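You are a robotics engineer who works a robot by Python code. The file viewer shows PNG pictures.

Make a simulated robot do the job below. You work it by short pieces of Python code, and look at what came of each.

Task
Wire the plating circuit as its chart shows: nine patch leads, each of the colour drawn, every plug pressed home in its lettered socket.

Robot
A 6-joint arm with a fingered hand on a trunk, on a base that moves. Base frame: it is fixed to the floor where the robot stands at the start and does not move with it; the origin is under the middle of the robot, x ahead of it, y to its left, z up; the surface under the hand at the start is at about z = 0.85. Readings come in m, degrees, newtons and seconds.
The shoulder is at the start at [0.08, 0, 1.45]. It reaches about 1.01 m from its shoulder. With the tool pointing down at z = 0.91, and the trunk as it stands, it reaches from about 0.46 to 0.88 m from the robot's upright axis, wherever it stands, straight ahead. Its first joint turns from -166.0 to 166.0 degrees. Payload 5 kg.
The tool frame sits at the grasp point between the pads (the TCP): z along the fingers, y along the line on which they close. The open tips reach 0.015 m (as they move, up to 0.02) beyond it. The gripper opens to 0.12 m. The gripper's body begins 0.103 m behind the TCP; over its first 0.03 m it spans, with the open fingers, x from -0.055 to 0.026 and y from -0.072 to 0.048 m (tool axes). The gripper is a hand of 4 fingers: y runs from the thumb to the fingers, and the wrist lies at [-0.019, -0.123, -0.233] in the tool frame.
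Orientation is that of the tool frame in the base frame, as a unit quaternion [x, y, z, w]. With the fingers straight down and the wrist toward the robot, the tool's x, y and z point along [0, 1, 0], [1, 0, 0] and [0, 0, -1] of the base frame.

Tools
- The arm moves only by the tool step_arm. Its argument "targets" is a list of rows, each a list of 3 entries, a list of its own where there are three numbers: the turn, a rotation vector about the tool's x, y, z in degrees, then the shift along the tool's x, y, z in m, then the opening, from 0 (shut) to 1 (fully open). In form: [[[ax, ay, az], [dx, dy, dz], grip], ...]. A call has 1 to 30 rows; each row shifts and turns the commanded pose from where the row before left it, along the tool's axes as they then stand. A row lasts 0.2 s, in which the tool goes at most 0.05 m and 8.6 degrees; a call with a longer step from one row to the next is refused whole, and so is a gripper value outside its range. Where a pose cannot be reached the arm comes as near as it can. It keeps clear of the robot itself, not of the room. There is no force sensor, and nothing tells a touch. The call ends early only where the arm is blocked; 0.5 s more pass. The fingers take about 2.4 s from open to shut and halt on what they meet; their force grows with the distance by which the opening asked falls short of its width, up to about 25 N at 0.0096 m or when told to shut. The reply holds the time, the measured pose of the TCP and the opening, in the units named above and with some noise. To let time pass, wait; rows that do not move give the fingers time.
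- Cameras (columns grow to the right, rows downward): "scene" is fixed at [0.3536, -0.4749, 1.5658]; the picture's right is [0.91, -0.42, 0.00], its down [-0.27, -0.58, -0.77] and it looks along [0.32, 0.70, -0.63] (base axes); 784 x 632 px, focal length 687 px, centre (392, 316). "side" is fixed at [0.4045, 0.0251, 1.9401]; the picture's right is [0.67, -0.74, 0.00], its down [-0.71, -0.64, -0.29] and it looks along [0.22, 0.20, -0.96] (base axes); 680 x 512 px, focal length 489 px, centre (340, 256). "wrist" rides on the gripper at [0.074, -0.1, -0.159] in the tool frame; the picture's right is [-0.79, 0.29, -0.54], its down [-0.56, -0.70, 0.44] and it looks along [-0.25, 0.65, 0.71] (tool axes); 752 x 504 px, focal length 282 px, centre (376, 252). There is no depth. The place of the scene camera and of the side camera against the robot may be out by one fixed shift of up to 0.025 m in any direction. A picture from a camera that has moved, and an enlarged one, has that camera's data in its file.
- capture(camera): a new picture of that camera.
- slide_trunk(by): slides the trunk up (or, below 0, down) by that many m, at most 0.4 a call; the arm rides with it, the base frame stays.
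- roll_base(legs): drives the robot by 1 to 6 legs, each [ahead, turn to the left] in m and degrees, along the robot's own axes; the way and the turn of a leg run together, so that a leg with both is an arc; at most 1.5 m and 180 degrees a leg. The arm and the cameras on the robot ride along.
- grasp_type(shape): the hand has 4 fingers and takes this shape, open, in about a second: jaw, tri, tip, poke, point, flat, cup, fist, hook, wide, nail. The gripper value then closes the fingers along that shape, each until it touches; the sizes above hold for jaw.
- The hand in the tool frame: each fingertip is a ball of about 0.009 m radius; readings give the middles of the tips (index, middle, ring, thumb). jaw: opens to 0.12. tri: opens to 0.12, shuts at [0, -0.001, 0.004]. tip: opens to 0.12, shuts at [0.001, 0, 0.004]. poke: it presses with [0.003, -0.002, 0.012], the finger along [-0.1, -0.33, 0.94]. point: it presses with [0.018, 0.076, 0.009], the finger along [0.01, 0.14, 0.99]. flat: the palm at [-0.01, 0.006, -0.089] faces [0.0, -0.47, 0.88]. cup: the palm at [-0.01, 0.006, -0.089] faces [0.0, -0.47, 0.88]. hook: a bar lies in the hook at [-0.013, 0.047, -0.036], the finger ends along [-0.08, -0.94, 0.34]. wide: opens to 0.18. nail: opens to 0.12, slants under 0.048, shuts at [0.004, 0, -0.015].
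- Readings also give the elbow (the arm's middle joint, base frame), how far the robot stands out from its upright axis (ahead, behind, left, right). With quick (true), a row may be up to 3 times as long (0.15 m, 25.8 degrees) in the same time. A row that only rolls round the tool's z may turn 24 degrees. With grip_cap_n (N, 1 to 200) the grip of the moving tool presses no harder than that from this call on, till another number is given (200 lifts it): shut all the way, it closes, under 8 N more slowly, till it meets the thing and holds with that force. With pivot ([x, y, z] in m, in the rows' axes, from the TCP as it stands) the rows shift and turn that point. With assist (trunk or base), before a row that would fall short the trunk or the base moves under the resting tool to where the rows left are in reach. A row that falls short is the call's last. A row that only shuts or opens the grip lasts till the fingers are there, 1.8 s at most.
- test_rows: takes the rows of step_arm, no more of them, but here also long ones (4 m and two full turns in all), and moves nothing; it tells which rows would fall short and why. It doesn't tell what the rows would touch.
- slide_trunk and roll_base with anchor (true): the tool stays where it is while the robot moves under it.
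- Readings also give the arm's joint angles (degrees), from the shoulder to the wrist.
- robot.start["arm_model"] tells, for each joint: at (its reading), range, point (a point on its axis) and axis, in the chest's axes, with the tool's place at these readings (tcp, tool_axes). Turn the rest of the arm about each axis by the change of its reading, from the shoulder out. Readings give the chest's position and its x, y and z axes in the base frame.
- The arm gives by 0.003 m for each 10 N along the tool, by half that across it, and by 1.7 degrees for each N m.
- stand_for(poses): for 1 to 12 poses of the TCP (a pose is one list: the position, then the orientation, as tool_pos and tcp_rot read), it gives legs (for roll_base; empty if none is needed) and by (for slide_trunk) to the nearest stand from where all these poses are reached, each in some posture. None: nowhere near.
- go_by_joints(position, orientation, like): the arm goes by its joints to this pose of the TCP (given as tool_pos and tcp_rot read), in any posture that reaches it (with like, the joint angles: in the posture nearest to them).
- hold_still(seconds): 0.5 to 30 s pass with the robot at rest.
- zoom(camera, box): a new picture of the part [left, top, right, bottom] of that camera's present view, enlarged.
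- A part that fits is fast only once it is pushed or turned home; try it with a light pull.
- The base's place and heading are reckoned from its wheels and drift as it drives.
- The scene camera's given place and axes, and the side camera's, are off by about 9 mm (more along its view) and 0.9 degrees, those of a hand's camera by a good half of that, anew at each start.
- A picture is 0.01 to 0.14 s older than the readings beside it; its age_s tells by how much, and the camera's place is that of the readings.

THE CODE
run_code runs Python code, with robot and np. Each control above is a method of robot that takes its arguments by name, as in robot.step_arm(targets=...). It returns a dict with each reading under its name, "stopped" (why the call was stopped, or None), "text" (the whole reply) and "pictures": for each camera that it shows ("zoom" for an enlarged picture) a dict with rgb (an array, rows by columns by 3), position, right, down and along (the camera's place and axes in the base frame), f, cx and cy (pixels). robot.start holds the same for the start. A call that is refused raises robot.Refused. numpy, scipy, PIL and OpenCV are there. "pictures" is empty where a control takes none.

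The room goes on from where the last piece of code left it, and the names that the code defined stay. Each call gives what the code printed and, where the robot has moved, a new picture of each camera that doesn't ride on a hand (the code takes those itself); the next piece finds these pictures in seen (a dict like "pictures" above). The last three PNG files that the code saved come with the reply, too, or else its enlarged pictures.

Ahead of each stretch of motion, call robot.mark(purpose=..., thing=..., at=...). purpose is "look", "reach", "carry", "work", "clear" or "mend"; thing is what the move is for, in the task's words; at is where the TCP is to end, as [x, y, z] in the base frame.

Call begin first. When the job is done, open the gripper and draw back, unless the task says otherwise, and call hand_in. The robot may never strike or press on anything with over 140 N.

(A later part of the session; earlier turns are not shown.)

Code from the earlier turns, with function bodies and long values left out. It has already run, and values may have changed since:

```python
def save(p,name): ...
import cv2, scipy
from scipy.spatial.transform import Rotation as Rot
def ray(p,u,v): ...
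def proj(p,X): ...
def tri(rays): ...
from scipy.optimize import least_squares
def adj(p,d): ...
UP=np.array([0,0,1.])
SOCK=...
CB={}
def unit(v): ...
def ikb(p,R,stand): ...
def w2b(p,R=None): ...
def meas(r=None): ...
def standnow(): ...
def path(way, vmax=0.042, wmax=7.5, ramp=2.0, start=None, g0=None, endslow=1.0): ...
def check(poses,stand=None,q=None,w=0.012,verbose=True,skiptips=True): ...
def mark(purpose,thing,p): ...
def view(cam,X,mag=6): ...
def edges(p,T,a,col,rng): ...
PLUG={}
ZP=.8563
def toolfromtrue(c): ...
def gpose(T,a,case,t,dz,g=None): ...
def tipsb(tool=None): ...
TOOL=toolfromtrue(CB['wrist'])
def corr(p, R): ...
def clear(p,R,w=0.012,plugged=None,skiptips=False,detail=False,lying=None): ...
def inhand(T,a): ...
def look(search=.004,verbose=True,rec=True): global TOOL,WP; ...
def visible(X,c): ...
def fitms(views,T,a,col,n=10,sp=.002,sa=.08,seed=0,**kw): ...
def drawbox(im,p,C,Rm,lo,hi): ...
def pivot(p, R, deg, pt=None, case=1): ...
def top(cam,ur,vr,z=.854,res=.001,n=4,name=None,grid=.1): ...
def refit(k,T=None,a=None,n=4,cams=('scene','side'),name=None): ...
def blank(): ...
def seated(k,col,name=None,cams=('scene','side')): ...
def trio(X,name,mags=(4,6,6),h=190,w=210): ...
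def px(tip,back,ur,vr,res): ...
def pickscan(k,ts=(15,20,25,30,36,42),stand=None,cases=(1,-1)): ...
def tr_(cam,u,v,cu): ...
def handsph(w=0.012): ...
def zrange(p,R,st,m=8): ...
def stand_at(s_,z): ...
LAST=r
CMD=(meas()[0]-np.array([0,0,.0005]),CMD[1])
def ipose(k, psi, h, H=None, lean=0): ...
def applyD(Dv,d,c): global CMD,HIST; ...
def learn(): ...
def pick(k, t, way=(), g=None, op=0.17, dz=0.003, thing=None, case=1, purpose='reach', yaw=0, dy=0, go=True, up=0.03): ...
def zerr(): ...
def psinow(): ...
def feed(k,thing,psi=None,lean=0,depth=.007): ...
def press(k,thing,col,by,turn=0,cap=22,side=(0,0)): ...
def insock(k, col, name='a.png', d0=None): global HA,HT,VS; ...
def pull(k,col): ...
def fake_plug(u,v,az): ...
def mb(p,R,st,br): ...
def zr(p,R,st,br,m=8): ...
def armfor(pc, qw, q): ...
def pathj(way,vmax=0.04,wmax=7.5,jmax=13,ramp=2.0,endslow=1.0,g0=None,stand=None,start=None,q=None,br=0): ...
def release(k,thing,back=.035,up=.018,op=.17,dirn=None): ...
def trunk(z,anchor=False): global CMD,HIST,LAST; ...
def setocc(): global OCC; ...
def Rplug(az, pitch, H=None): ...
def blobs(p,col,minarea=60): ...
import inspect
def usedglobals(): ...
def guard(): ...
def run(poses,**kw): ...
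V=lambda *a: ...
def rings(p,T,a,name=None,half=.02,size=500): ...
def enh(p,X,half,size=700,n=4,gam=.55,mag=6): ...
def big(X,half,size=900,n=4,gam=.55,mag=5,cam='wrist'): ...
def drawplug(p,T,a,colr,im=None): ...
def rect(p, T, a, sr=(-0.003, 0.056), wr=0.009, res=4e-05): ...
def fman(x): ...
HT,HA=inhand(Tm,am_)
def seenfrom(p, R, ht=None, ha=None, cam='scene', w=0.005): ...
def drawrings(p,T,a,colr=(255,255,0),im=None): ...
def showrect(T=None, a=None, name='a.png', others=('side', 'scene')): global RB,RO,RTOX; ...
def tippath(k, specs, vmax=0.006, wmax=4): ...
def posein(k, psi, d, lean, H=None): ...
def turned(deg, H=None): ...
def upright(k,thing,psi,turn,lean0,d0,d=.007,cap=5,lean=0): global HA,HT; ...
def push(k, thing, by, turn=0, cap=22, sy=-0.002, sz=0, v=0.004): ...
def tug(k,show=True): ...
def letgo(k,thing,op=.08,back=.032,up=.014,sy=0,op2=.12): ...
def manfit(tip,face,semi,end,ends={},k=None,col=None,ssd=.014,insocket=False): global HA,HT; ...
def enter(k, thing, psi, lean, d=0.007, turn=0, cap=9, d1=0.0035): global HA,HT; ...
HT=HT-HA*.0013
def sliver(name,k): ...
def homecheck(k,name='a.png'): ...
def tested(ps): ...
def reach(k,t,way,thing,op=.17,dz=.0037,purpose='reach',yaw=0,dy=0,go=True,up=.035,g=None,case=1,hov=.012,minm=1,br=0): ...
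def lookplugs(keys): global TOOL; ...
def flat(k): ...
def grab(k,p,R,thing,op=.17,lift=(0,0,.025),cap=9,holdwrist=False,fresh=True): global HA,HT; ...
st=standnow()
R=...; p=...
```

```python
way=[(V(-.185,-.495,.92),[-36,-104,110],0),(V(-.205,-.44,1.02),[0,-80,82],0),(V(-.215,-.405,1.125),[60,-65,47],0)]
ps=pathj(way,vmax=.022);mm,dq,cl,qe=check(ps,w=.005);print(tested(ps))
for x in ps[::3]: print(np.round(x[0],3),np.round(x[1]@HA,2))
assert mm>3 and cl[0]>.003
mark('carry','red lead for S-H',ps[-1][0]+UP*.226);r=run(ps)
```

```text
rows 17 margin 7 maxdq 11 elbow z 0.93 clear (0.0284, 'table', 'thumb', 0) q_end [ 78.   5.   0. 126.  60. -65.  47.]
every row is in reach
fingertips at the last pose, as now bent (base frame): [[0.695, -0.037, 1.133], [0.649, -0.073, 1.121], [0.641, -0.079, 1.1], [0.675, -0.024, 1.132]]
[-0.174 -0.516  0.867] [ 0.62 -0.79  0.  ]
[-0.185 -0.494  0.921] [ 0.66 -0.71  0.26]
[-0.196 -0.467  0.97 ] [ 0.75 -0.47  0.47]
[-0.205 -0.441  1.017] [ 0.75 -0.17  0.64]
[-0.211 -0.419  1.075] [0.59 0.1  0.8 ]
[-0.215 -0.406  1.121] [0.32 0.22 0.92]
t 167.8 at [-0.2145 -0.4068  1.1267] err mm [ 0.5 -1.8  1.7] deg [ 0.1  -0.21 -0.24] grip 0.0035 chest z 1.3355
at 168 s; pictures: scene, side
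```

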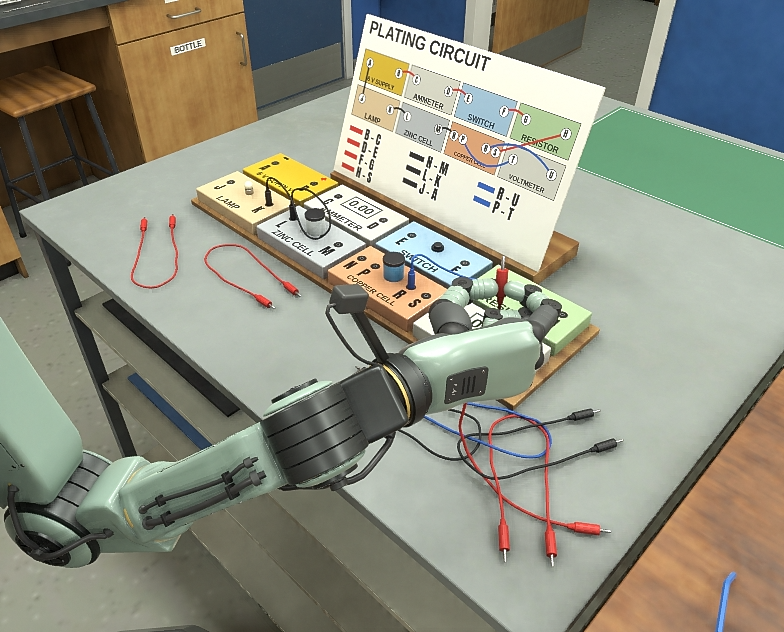

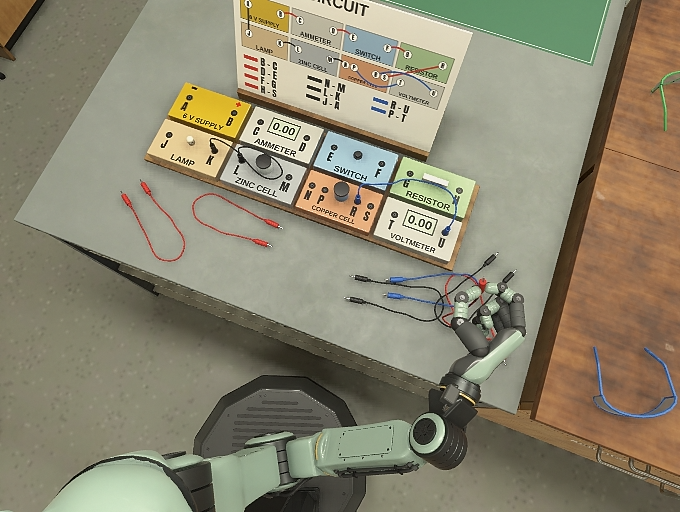

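```python
trunk(1.56)
p=robot.zoom(camera='scene',box=[380,340,630,580])['pictures']['zoom'];save(p,'a.png')
```

```text
trunk 1.5595 None at [-0.2143 -0.4057  1.3505] err mm [ 0.7 -0.6  0.4] deg [ 0.09 -0.13 -0.42]
at 171 s; pictures: scene, side, a.png
```

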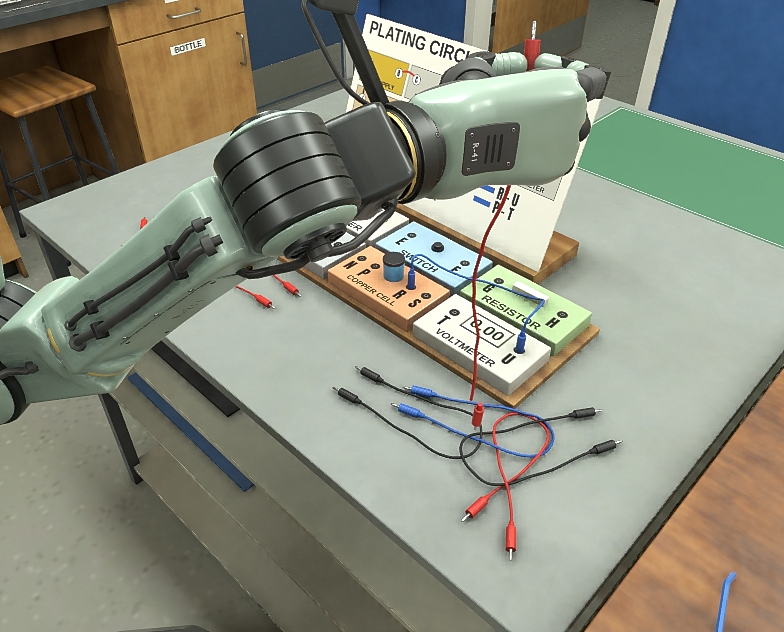

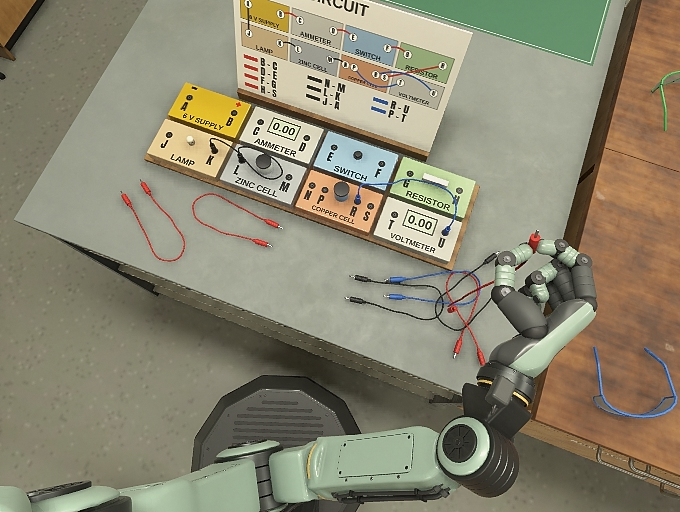

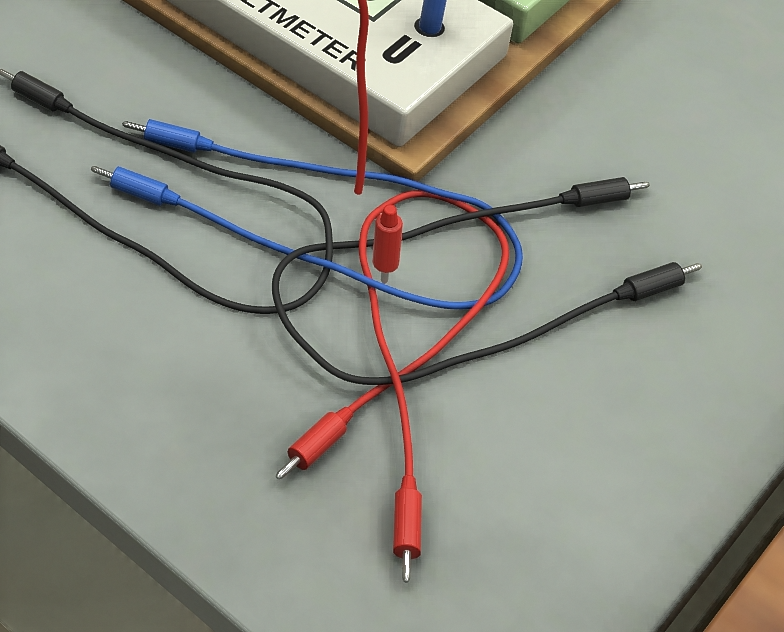

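```python
def hangpos(col,X0,rad=.12):
    rs=[]
    for c in('scene','side'):
        r=robot.capture(camera=c);pic=r['pictures'][c];tt=r['time'];cb=CB[c];m=blobs(pic,col);m=cv2.morphologyEx(m,cv2.MORPH_OPEN,np.ones((4,4) if c=='side' else (5,5),np.uint8))
        n,l,s,ce=cv2.connectedComponentsWithStats(m);rs.append([ray(cb,*(ce[i]+.5)) for i in range(1,n)])
    out=[]
    for r1 in rs[0]:
        for r2 in rs[1]:
            X,d=tri([r1,r2])
            if max(d)<.02 and np.linalg.norm((X-X0)[:2])<rad and .875<X[2]<X0[2]+.08: out.append(X)
    return tt,out
for i in range(8): print(hangpos('R',V(-.23,-.41,.92)))
blank()
```

```text
Traceback (most recent call last):
  File "code133", line 12, in <module>
    for i in range(8): print(hangpos('R',V(-.23,-.41,.92)))
                             ~~~~~~~^^^^^^^^^^^^^^^^^^^^^^
  File "code133", line 4, in hangpos
    r=robot.capture(camera=c);pic=r['pictures'][c];tt=r['time'];cb=CB[c];m=blobs(pic,col);m=cv2.morphologyEx(m,cv2.MORPH_OPEN,np.ones((4,4) if c=='side' else (5,5),np.uint8))
                                                      ~^^^^^^^^
KeyError: 'time'
at 174 s; pictures: none, as the robot has not moved
```

```python
exec(inspect.getsource(hangpos).replace("tt=r['time']","tt=r['text'][:14]"))
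for i in range(8): print(hangpos('R',V(-.23,-.41,.92)))
blank()
```

```text
('taken', [array([-0.2503, -0.4004,  0.9687]), array([-0.3098, -0.4843,  0.9268])])
('taken', [array([-0.2444, -0.4549,  0.9567]), array([-0.3097, -0.4844,  0.9268])])
('taken', [array([-0.2239, -0.4223,  0.9165]), array([-0.3098, -0.4843,  0.9268])])
('taken', [array([-0.243 , -0.395 ,  0.9531]), array([-0.3097, -0.4844,  0.9268])])
('taken', [array([-0.2505, -0.4471,  0.9663]), array([-0.2913, -0.4437,  0.9878]), array([-0.3097, -0.4844,  0.9268])])
('taken', [array([-0.2181, -0.4244,  0.8954]), array([-0.3098, -0.4844,  0.9269])])
('taken', [array([-0.2381, -0.3944,  0.944 ]), array([-0.3098, -0.4844,  0.9269])])
('taken', [array([-0.2471, -0.4387,  0.9619]), array([-0.293 , -0.4421,  0.9943]), array([-0.3097, -0.4843,  0.9267])])
at 179 s; pictures: z.png
```

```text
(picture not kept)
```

```python
way=[(V(-.232,-.2,1.35),[75,-80,33],0),(V(-.25,-.03,1.335),[85,-90,22],0),(V(-.252,-.005,1.305),[85,-91,16],0),(V(-.238,-.07,1.255),[85,-93,-15],0),(V(-.21,-.135,1.215),[84,-95,-70],0)]
ps=pathj(way,vmax=.03,ramp=6,endslow=.4,wmax=8.3,jmax=14);mm,dq,cl,qe=check(ps,w=.005);print(tested(ps))
for x in ps[::2]: print(np.round(x[0],3),np.round(x[1]@HA,2),np.round(x[0]+x[1]@(HT-HA*.075),3))
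```

```text
rows 28 margin 14 maxdq 10 elbow z 1.15 clear (0.3144, 'pR', 'thumb', 27) q_end [ 56.   6.   0. 114.  84. -95. -70.]
every row is in reach
fingertips at the last pose, as now bent (base frame): [[0.595, 0.232, 1.233], [0.595, 0.182, 1.266], [0.614, 0.171, 1.273], [0.595, 0.213, 1.218]]
[-0.215 -0.403  1.35 ] [0.29 0.23 0.93] [-0.237 -0.417  1.314]
[-0.216 -0.382  1.35 ] [0.28 0.26 0.92] [-0.238 -0.398  1.315]
[-0.219 -0.342  1.35 ] [0.25 0.32 0.91] [-0.24  -0.361  1.315]
[-0.224 -0.285  1.35 ] [0.19 0.4  0.9 ] [-0.241 -0.309  1.316]
[-0.23  -0.226  1.35 ] [0.1  0.47 0.88] [-0.242 -0.254  1.318]
[-0.235 -0.167  1.349] [-0.01  0.52  0.86] [-0.241 -0.198  1.318]
[-0.242 -0.108  1.346] [-0.14  0.52  0.85] [-0.24  -0.14   1.316]
[-0.248 -0.049  1.339] [-0.27  0.49  0.83] [-0.238 -0.08   1.309]
[-0.252 -0.005  1.306] [-0.37  0.47  0.8 ] [-0.237 -0.036  1.277]
[-0.244 -0.045  1.269] [-0.52  0.58  0.63] [-0.224 -0.079  1.25 ]
[-0.235 -0.079  1.249] [-0.63  0.67  0.39] [-0.213 -0.116  1.24 ]
[-0.227 -0.103  1.233] [-0.69  0.71  0.12] [-0.203 -0.14   1.236]
[-0.218 -0.122  1.222] [-0.7   0.7  -0.16] [-0.196 -0.158  1.235]
[-0.211 -0.134  1.216] [-0.66  0.65 -0.38] [-0.191 -0.166  1.238]
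at 182 s; pictures: scene, side
```

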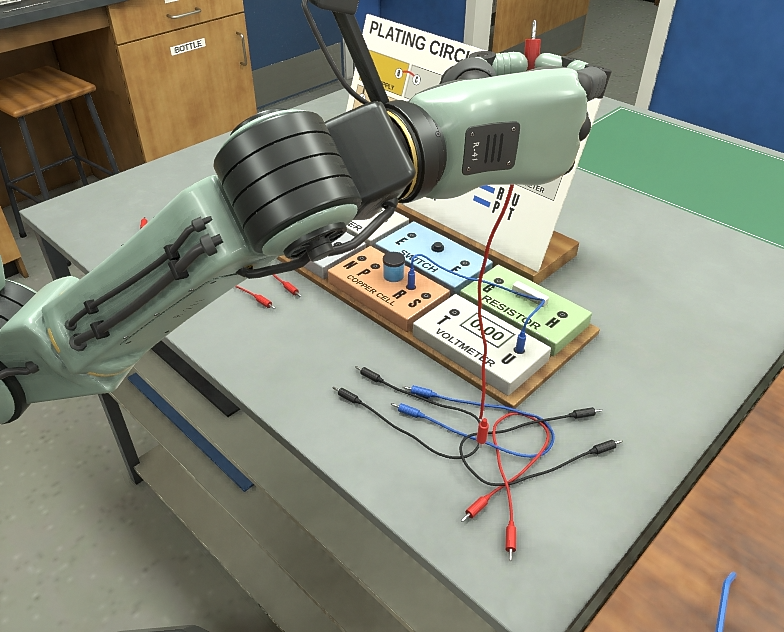

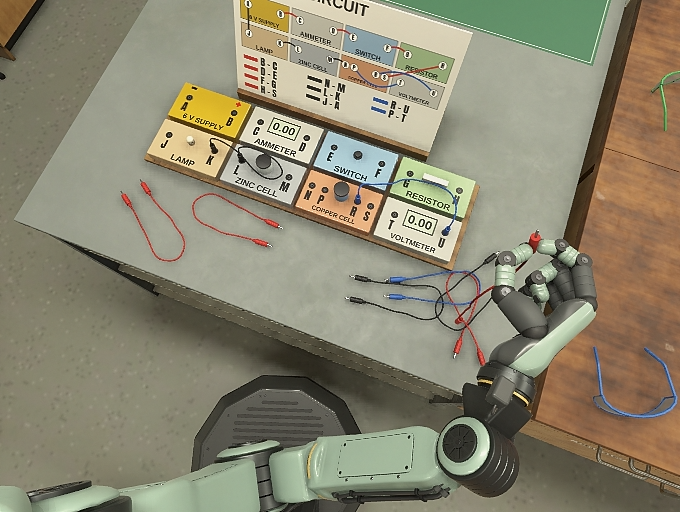

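```python
way=[(V(-.245,-.22,1.35),[75,-80,33],0),(V(-.285,-.02,1.335),[85,-90,22],0)]
ps=pathj(way,vmax=.032,ramp=6.3,endslow=1);mm,dq,cl,qe=check(ps,w=.005);assert mm>3
mark('carry','red lead for S-H',ipose('S',121,.009)[0]);run(ps)
for i in range(6): print(hangpos('R',V(-.28,-.05,.9),.09))
blank()
```

```text
rows 19 margin 12 maxdq 3 elbow z 1.15 clear (0.4014, 'bench', 'wrist', 0) q_end [ 48.  -0.   0. 131.  85. -90.  22.]
t 186.5 at [-0.2869 -0.0203  1.3364] err mm [-1.9 -0.3  1.4] deg [0.11 0.15 0.14] grip 0.0038 chest z 1.5595
('taken', [array([-0.2801, -0.0606,  0.9359])])
('taken', [array([-0.2738, -0.03  ,  0.9205])])
('taken', [array([-0.2639, -0.0761,  0.9699]), array([-0.2773, -0.062 ,  0.9494])])
('taken', [array([-0.2845, -0.0753,  0.9501])])
('taken', [])
('taken', [])
at 189 s; pictures: scene, side, z.png
```

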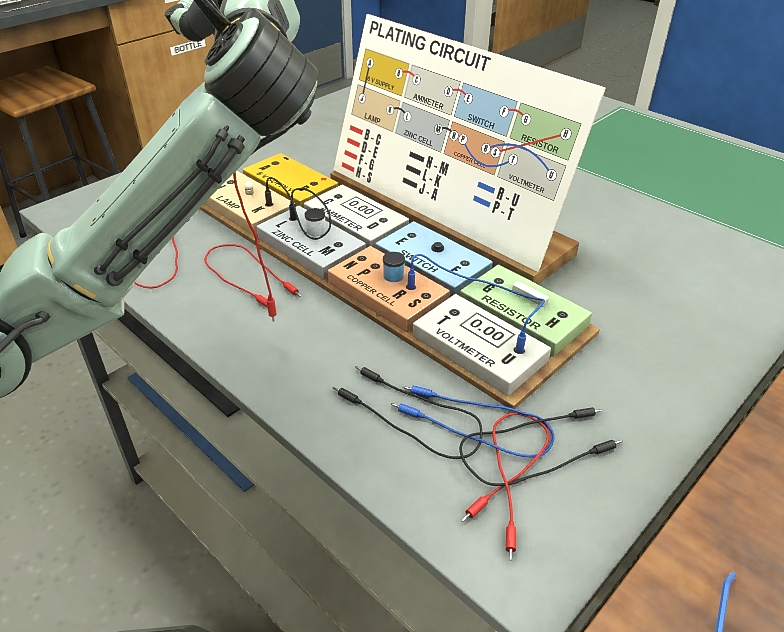

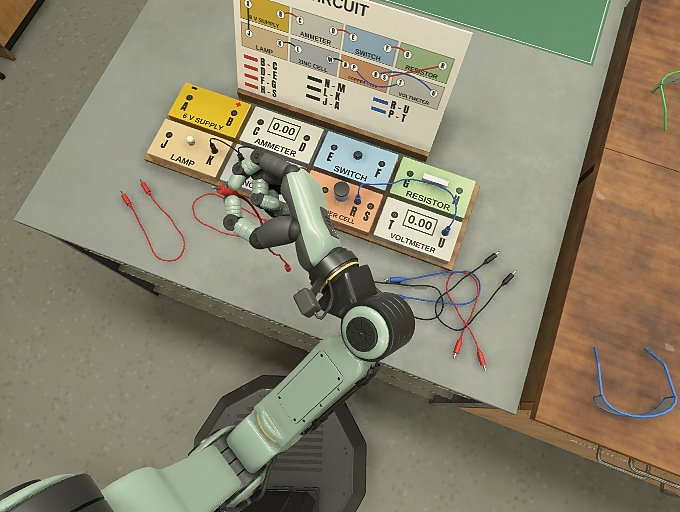

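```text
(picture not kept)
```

```python
way=[(V(-.283,-.025,1.298),[85,-91,15],0),(V(-.272,-.075,1.25),[85,-93,-12],0),(V(-.245,-.125,1.205),[84,-95,-62],0)]
ps=pathj(way,vmax=.02,wmax=8);mm,dq,cl,qe=check(ps,w=.005);assert mm>3
c_=clear(ps[-1][0]-UP*.225,ps[-1][1],.005,lying=PLUG);print(c_);assert c_[0]>.02
run(ps);save(robot.capture(camera='scene')['pictures']['scene'],'a.png')
trunk(1.335);look();showrect(name='b.png')
```

```text
rows 14 margin 16 maxdq 8 elbow z 1.15 clear (0.3275, 'pR', 'thumb', 13) q_end [ 58.   1.   0. 118.  84. -95. -62.]
(0.105, 'K2b', 'thumb')
t 194.4 at [-0.2464 -0.1246  1.2057] err mm [-1.4  0.4  0.7] deg [-0.21 -0.02  0.15] grip 0.0037 chest z 1.5595
trunk 1.3358 None at [-0.2462 -0.1245  0.982 ] err mm [-1.3  0.3  0.8] deg [-0.21 -0.02  0.15]
sockets FMT chart 14 / 14 res 0.15 cam shift [1.14 1.92 1.4 ] [ 0.04 -0.03  0.05] sd [0.15 0.18 0.2 ]
expected semi px 8 end px {'side': array([346., 647.]), 'scene': array([843., 673.])}
at 197 s; pictures: scene, side, a.png, b.png
```

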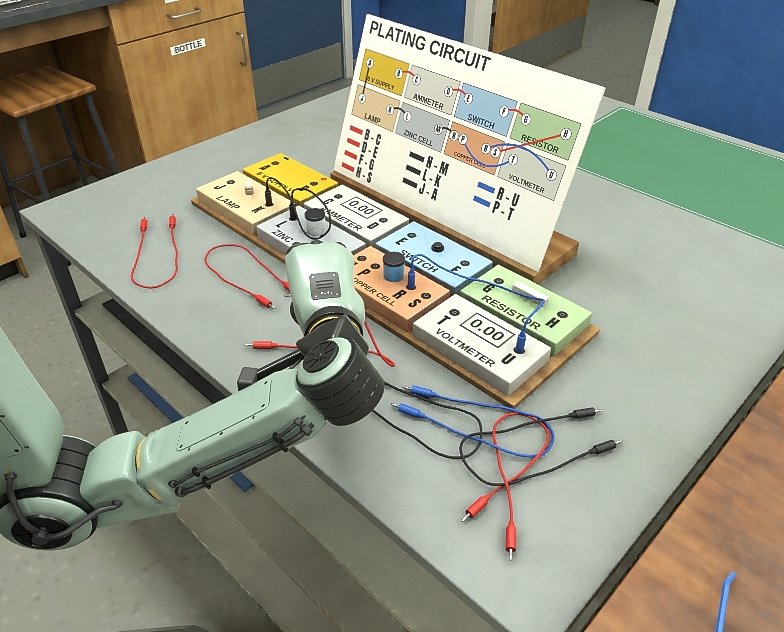

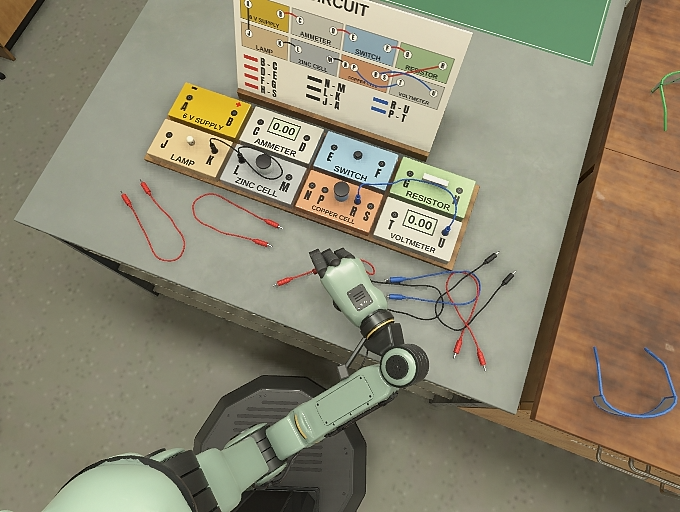

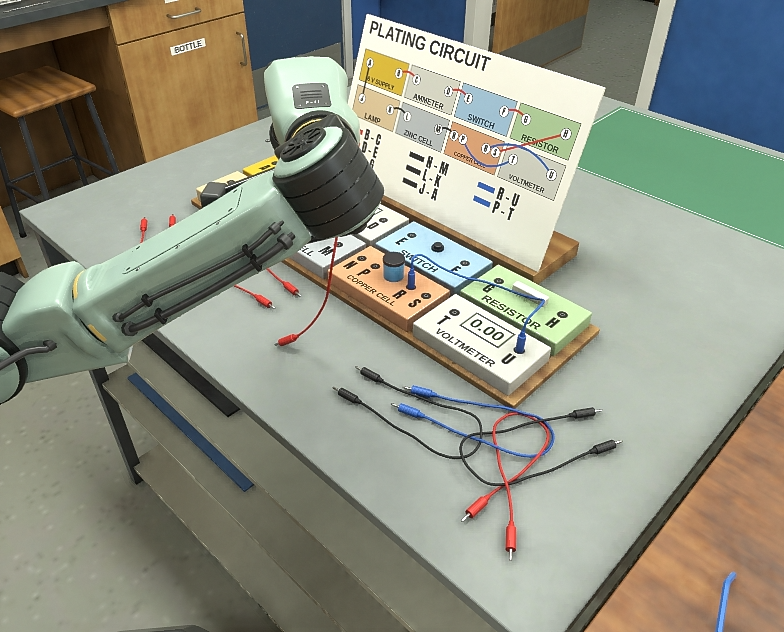

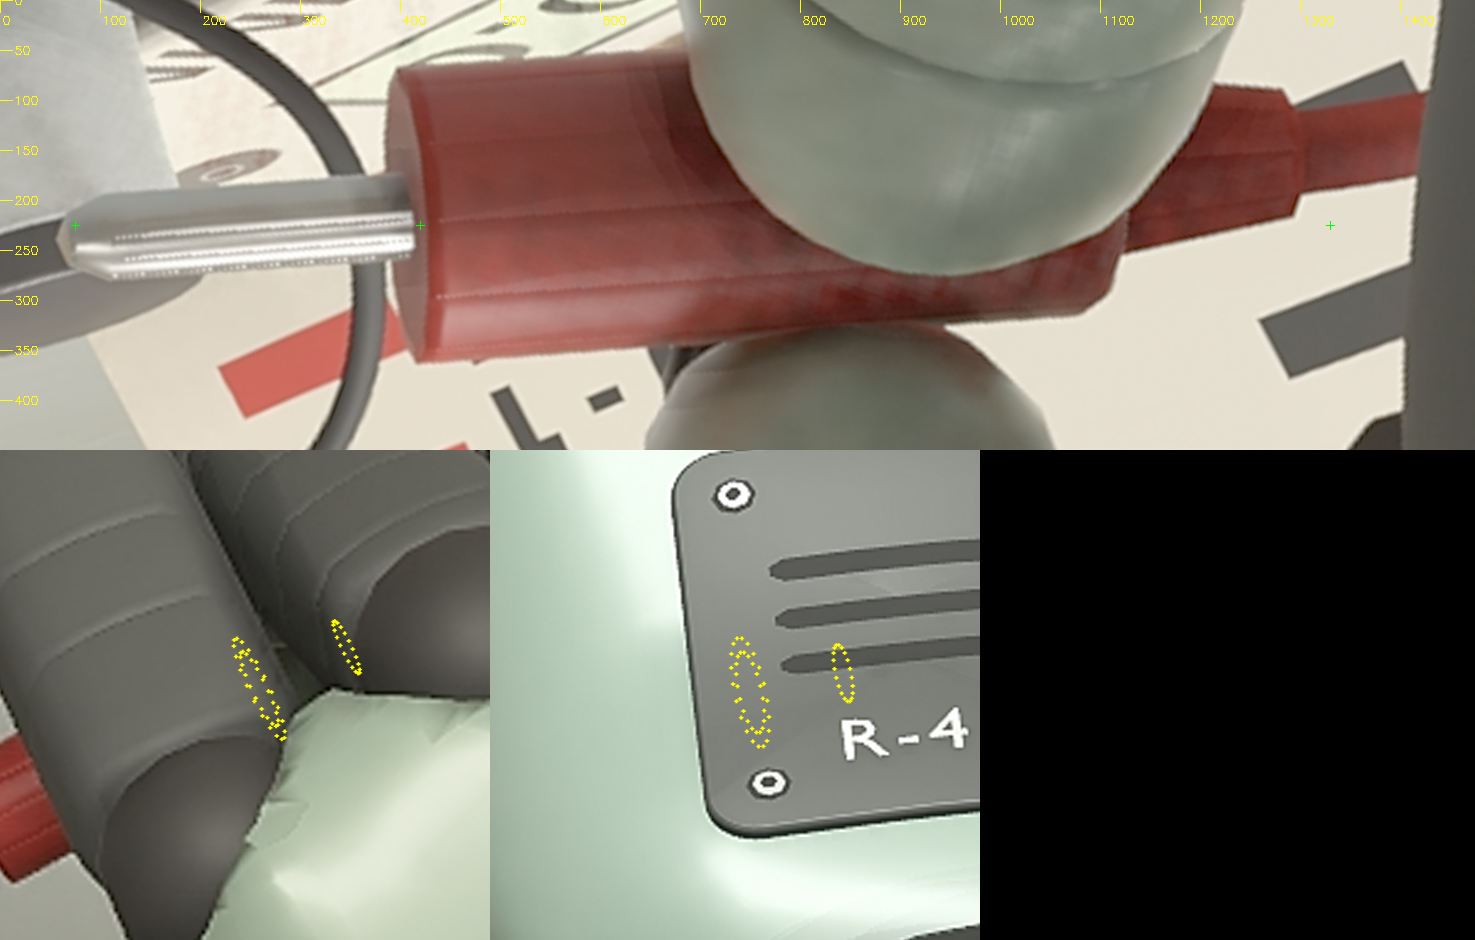

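```python
T_,a_=manfit((63,240),(405,217),19,(1288,153),col='R');blank()
st=standnow()
for psi in(110,115,120,125,130):
    a1=clear(*posein('S',psi,.004,4),.004,detail=True,lying=PLUG)[:3];pp=posein('S',psi,.0165,0,turned(23-np.degrees(np.arctan2(HA[2],HA[0]))));a2=clear(*pp,.004,detail=True,lying=PLUG)[:3]
    print(psi,a1,a2,round(mb(*posein('S',psi,.004,4),st,0)),round(mb(*pp,st,0)))
```

```text
res max 1.0 [18, 2] in hand [ 0.0348 -0.0034 -0.0023] [ 0.9767 -0.0369  0.2116] t=12.2 tips [13.2 13.7] sd [0.4 0.3 0.2] 
110 [(0.0049, 'pR', 'index'), (0.02, 'mod', 'thumb'), (0.0202, 'table', 'cam')] [(0.0065, 'pR', 'index'), (0.0088, 'mod', 'thumb'), (0.0267, 'cu', 'middle')] 16 22
115 [(0.0072, 'pR', 'index'), (0.02, 'mod', 'thumb'), (0.0202, 'table', 'cam')] [(0.0088, 'mod', 'thumb'), (0.0089, 'pR', 'index'), (0.0287, 'table', 'cam')] 14 19
120 [(0.0096, 'pR', 'index'), (0.0196, 'board', 'cam'), (0.02, 'mod', 'thumb')] [(0.0088, 'mod', 'thumb'), (0.0112, 'pR', 'index'), (0.0268, 'board', 'cam')] 11 15
125 [(0.0087, 'mod', 'cam'), (0.0093, 'board', 'cam'), (0.0114, 'pR', 'index')] [(0.0088, 'mod', 'thumb'), (0.0133, 'pR', 'index'), (0.0178, 'board', 'cam')] 7 11
130 [(-0.0075, 'mod', 'cam'), (0.0055, 'board', 'cam'), (0.0131, 'pR', 'index')] [(-0.0035, 'mod', 'cam'), (0.014, 'board', 'cam'), (0.015, 'pR', 'index')] 4 7
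at 197 s; pictures: z.png
```

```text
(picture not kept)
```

```python
def hover(k,psi,way,thing,lean=4,h=.006,app=(-.05,.035),w=.005,go=True):
    p,R=ipose(k,psi,h,lean=lean);y=V(np.cos(np.radians(psi)),np.sin(np.radians(psi)),0);z=np.cross(-UP,y)
    way=list(way)+([(p+z*app[0]+UP*app[1],None,0)] if app else [])+[(p+z*-.005+UP*.013,R,0),(p,R,0)]
    for wm,jm in((7.5,13),(8.3,15),(8.5,18)):
        ps=pathj(way,endslow=2,vmax=.036,wmax=wm,jmax=jm)
        if len(ps)<=30: break
    mm,dq,cl,qe=check(ps,w=w)
    if not go: return ps
    assert mm>2 and cl[0]>.002 and dq<25
    mark('carry',thing,p);run(ps);learn();look();showrect()
hover('S',114,[],'red lead to socket S')
```

```text
rows 15 margin 16 maxdq 9 elbow z 0.93 clear (0.0082, 'pR', 'index', 14) q_end [  47.   22.    0.   80.   79.  -93. -156.]
t 200.9 at [-0.0453 -0.1595  0.9296] err mm [-0.3  0.6  0.2] deg [-0.07 -0.04 -0.16] grip 0.0046 chest z 1.3368
sockets - chart 43 / 43 res 0.21 cam shift [-0.1   2.22  1.46] [-0.05 -0.02 -0.01] sd [0.37 0.21 0.27]
expected semi px 17 end px {'side': array([252., 642.]), 'scene': array([742., 598.])}
at 201 s; pictures: scene, side, a.png
```

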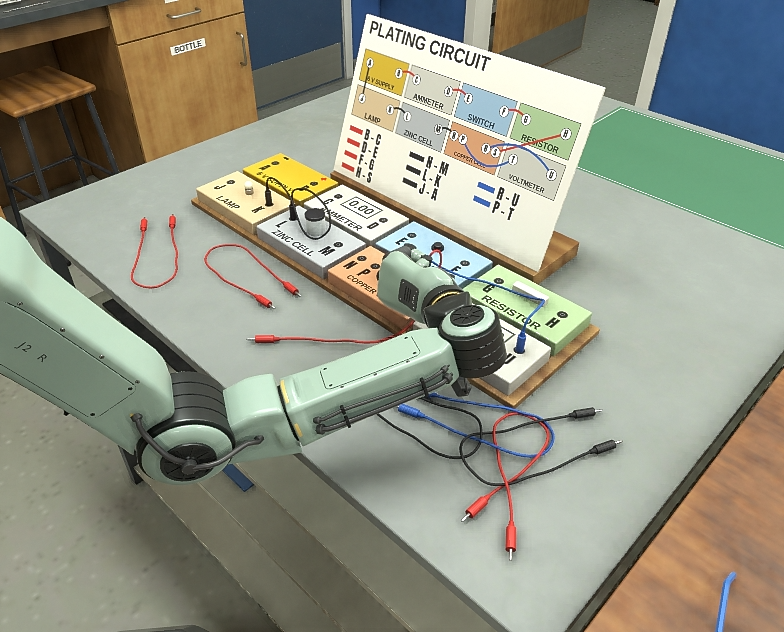

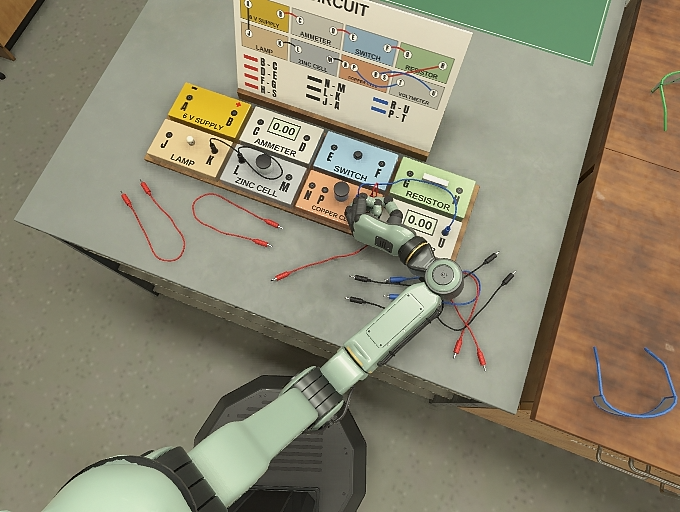

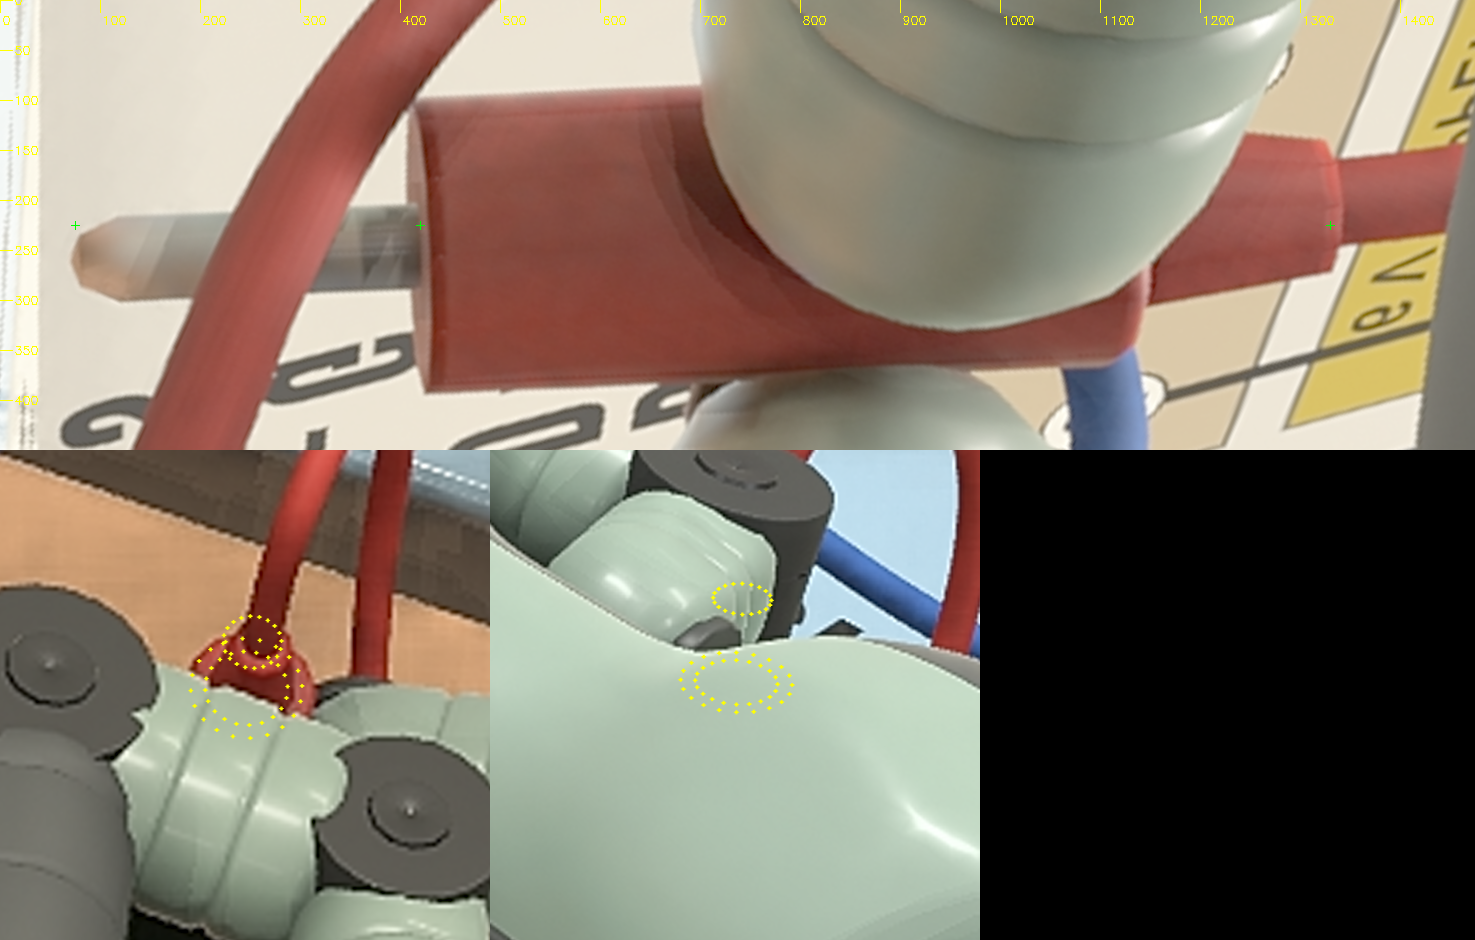

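```python
T_,a_=manfit((77,260),(420,247),10.5,(1327,205),{'side':(261,641)},k='S',col='R')
t_=np.degrees(np.arctan2(HA[2],HA[0]));print(LAST['fingertips'][0],LAST['fingertips'][3])
enter('S','red plug into socket S',114,2,d=.0055,turn=20-t_)
```

```text
res max 0.3 [2, 0] in hand [ 0.0345 -0.0012 -0.0015] [0.9741 0.0243 0.2247] t=13.0 tips [12.4 13.2] sd [0.4 0.6 0.1] ('rel', array([-0.91,  3.43,  7.41]), 'lean', array([-4.4,  2. ]))
[0.0051, 0.0095, -0.0133] [0.0043, -0.0132, -0.0157]
rows 8 margin 11 maxdq 3 elbow z 0.97 clear (0.0081, 'pR', 'index', 3) q_end [  47.   22.    0.   81.   74.  -94. -156.]
t 202.7 at [-0.0479 -0.1613  0.9167] err mm [-1.1  0.9  1.1] deg [ 0.12  0.1  -0.04] grip 0.0045 chest z 1.3369
give mm 0.7 [0.0051, 0.0095, -0.0133] [0.0023, -0.0139, -0.016]
sockets - chart 35 / 35 res 0.22 cam shift [0.25 0.72 0.69] [ 0.15 -0.26 -0.01] sd [0.64 0.41 0.39]
rel if unslipped [-0.09 -0.61 -4.83] [-0.1  0. ]
expected semi px -12 end px {'side': array([252., 650.]), 'scene': array([739., 604.])}
at 203 s; pictures: scene, side, a.png
```

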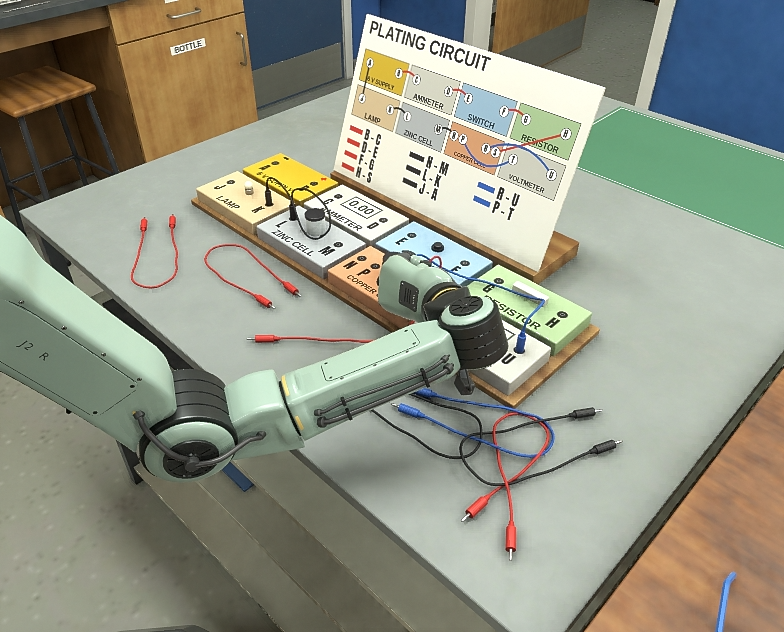

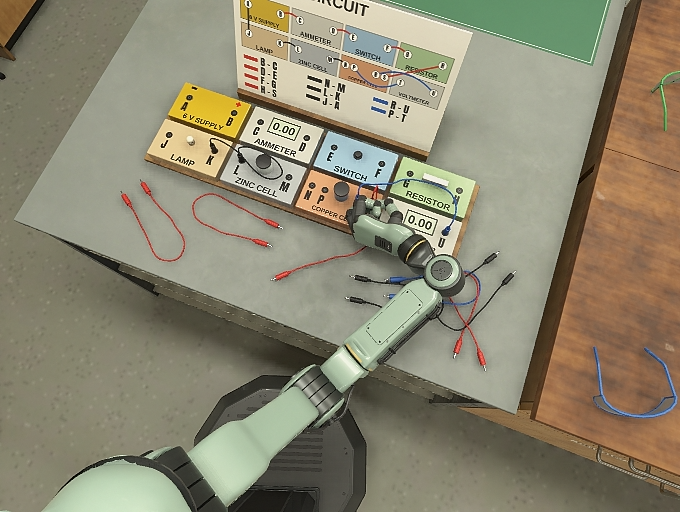

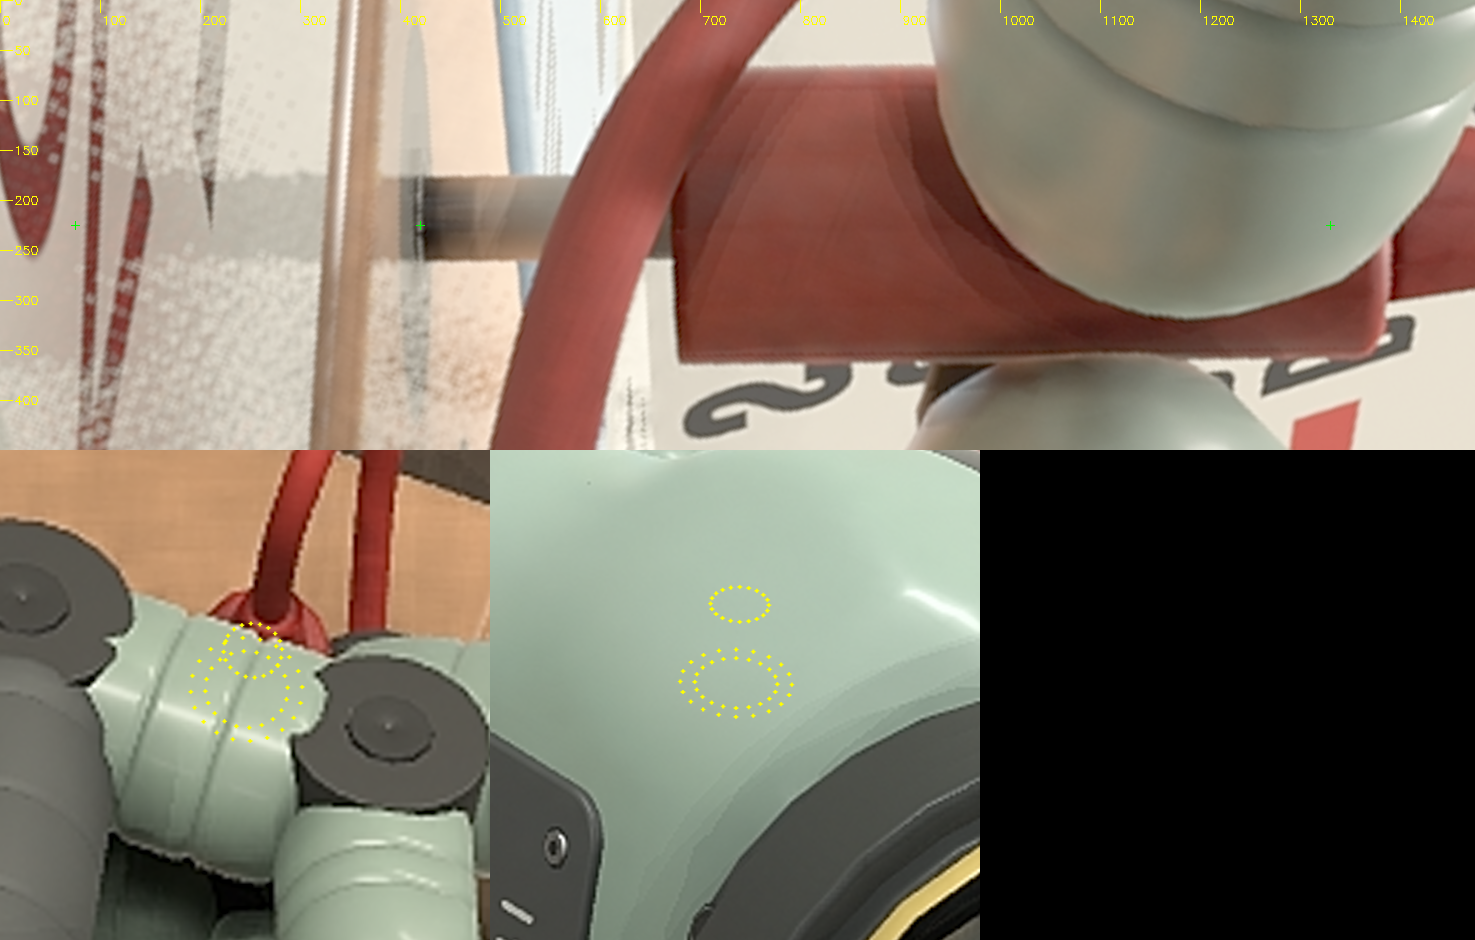

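```python
HT=HT-HA*.001
push('S','press the red plug home in socket S',.0155,turn=2,sz=0,sy=-.0005)
look();showrect(SOCK['S']-UP*.0138,-UP,others=('side',))
```

```text
rows 6 margin 16 maxdq 0 elbow z 0.98 clear (0.0016, 'mod', 'index', 5) q_end [  46.   23.    0.   79.   72.  -94. -156.]
cam [(0.0289, 'table', 'cam')]
t 204.1 at [-0.0476 -0.1619  0.9042] err mm [-0.9  0.7  4.5] deg [0.34 0.01 0.18] grip 0.0029 chest z 1.3356
give mm 3.3 [0.0047, 0.0105, -0.0153] [0.0007, -0.0135, -0.0158]
sockets - chart 36 / 36 res 0.16 cam shift [-0.6   0.72  0.6 ] [ 0.   -0.05 -0.06] sd [0.6  0.39 0.38]
expected semi px -7 end px {'side': array([252., 650.])}
at 204 s; pictures: scene, side, a.png
```

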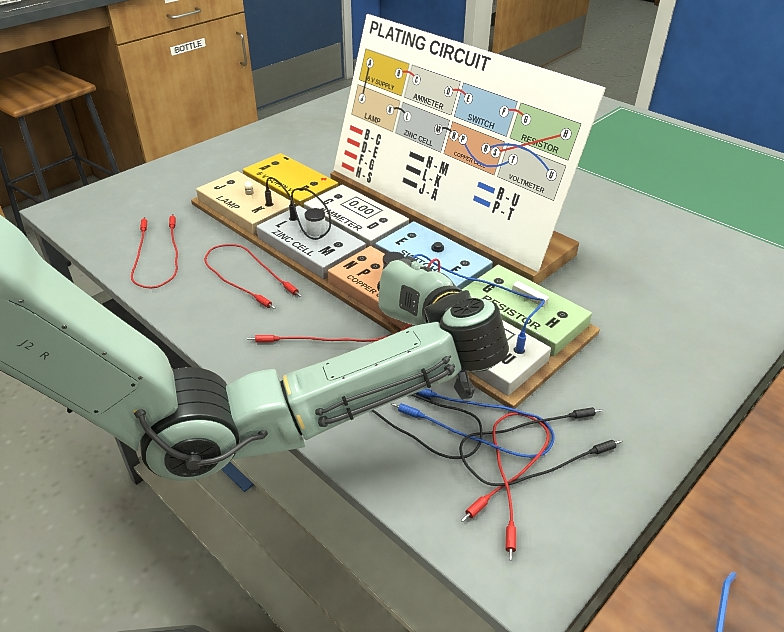

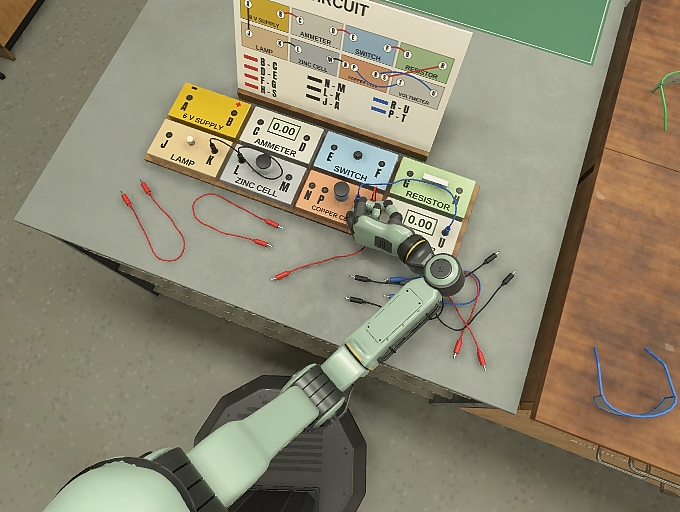

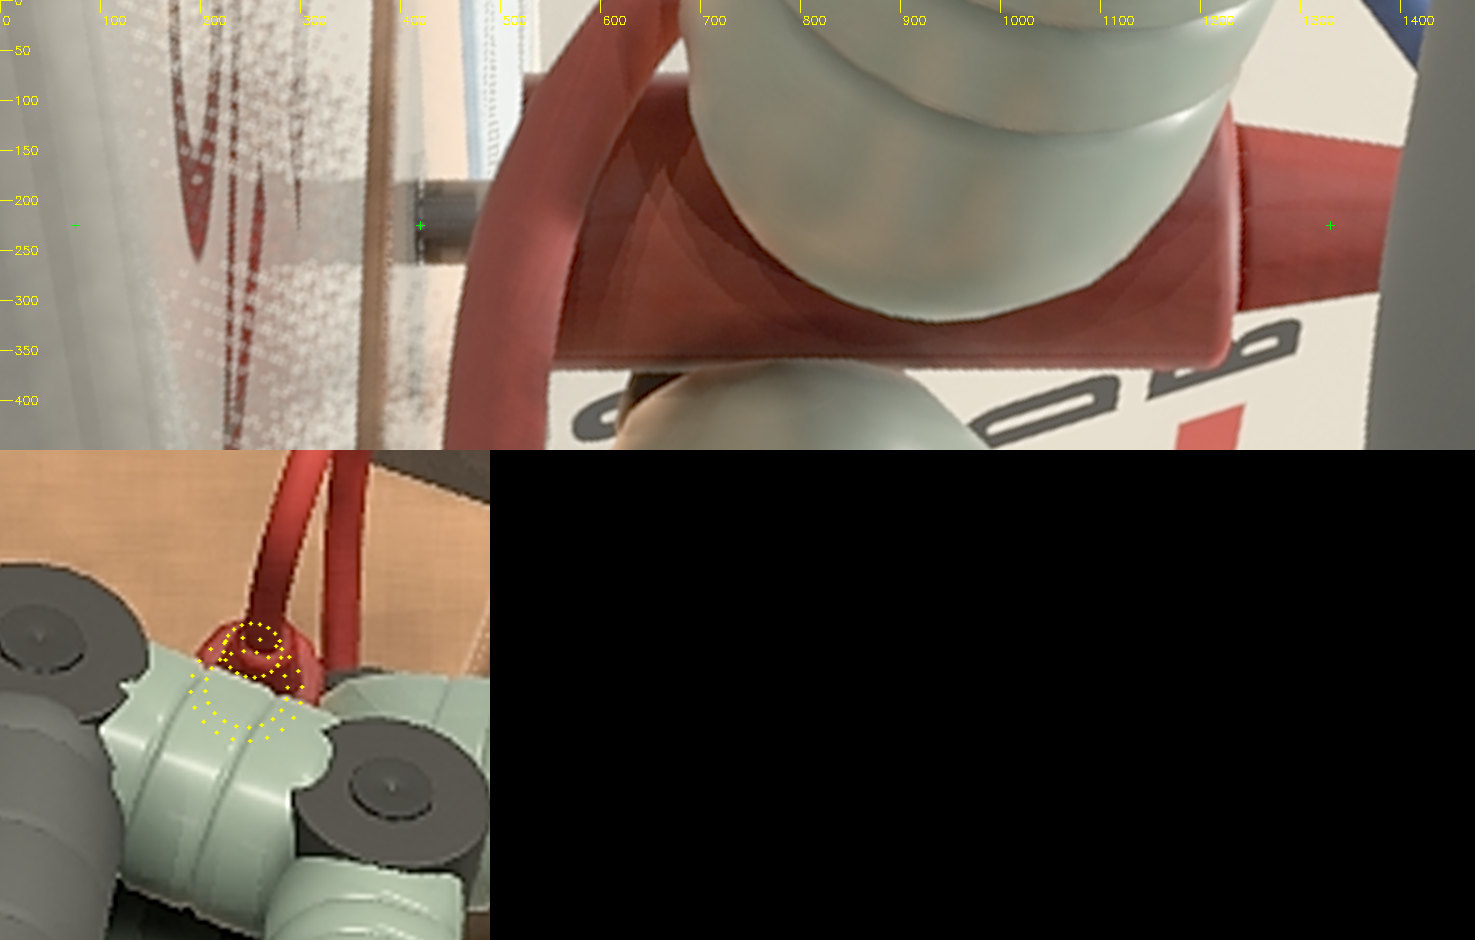

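```python
def regrip(k,thing,proud,grip=.0345,zt=-.0135,op=.1,turn=0,cap=22,purpose='work'):
    # open a little, slide the pinch up the standing plug and centre it between the pads, close again
    global HT,HA
    cp,cR=w2b(*CMD);unl=max(zerr()-.0012,0);R=TOOL[1]@Rot.from_rotvec(np.radians(turn)*V(0,1,0)).as_matrix()
    X=SOCK[k]+UP*(proud-.0138+grip);p=X-R@V(.004,-.0018,zt);pc=cp+UP*unl+(p-TOOL[0]);Rc=R@TOOL[1].T@cR
    print('shift mm',np.round((p-TOOL[0])*1e3,1))
    ps=[(cp+UP*unl,cR,0),(cp+UP*unl,cR,op)]+path([(pc,Rc,op)],start=(cp+UP*unl,cR),g0=op,vmax=.005,wmax=4)+[(pc,Rc,0)]
    mm,_,cl,_=check(ps,w=.004);assert mm>1
    mark(purpose,thing,pc);r=run(ps,grip_cap_n=cap);print(r['fingertips'][0],r['fingertips'][3]);look();HT,HA=inhand(SOCK[k]+UP*(proud-.0138),-UP)
regrip('S','press the red plug home in socket S',.0041)
showrect(SOCK['S']-UP*.0138,-UP,others=('side',))
```

```text
shift mm [4.9 2.6 8.5]
rows 7 margin 16 maxdq 0 elbow z 0.98 clear (0.003, 'pR', 'index', 5) q_end [  46.   24.    0.   80.   72.  -94. -154.]
t 207.3 at [-0.0418 -0.1597  0.9146] err mm [-0.1  0.3  3. ] deg [0.5  0.11 0.18] grip 0.0063 chest z 1.3368
[0.0094, 0.0124, -0.0142] [0.0045, -0.0116, -0.0175]
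sockets - chart 36 / 36 res 0.19 cam shift [-0.24  0.07  0.84] [ 0.  0. -0.] sd [0.58 0.38 0.38]
expected semi px -14 end px {'side': array([252., 650.])}
at 207 s; pictures: scene, side, a.png
```

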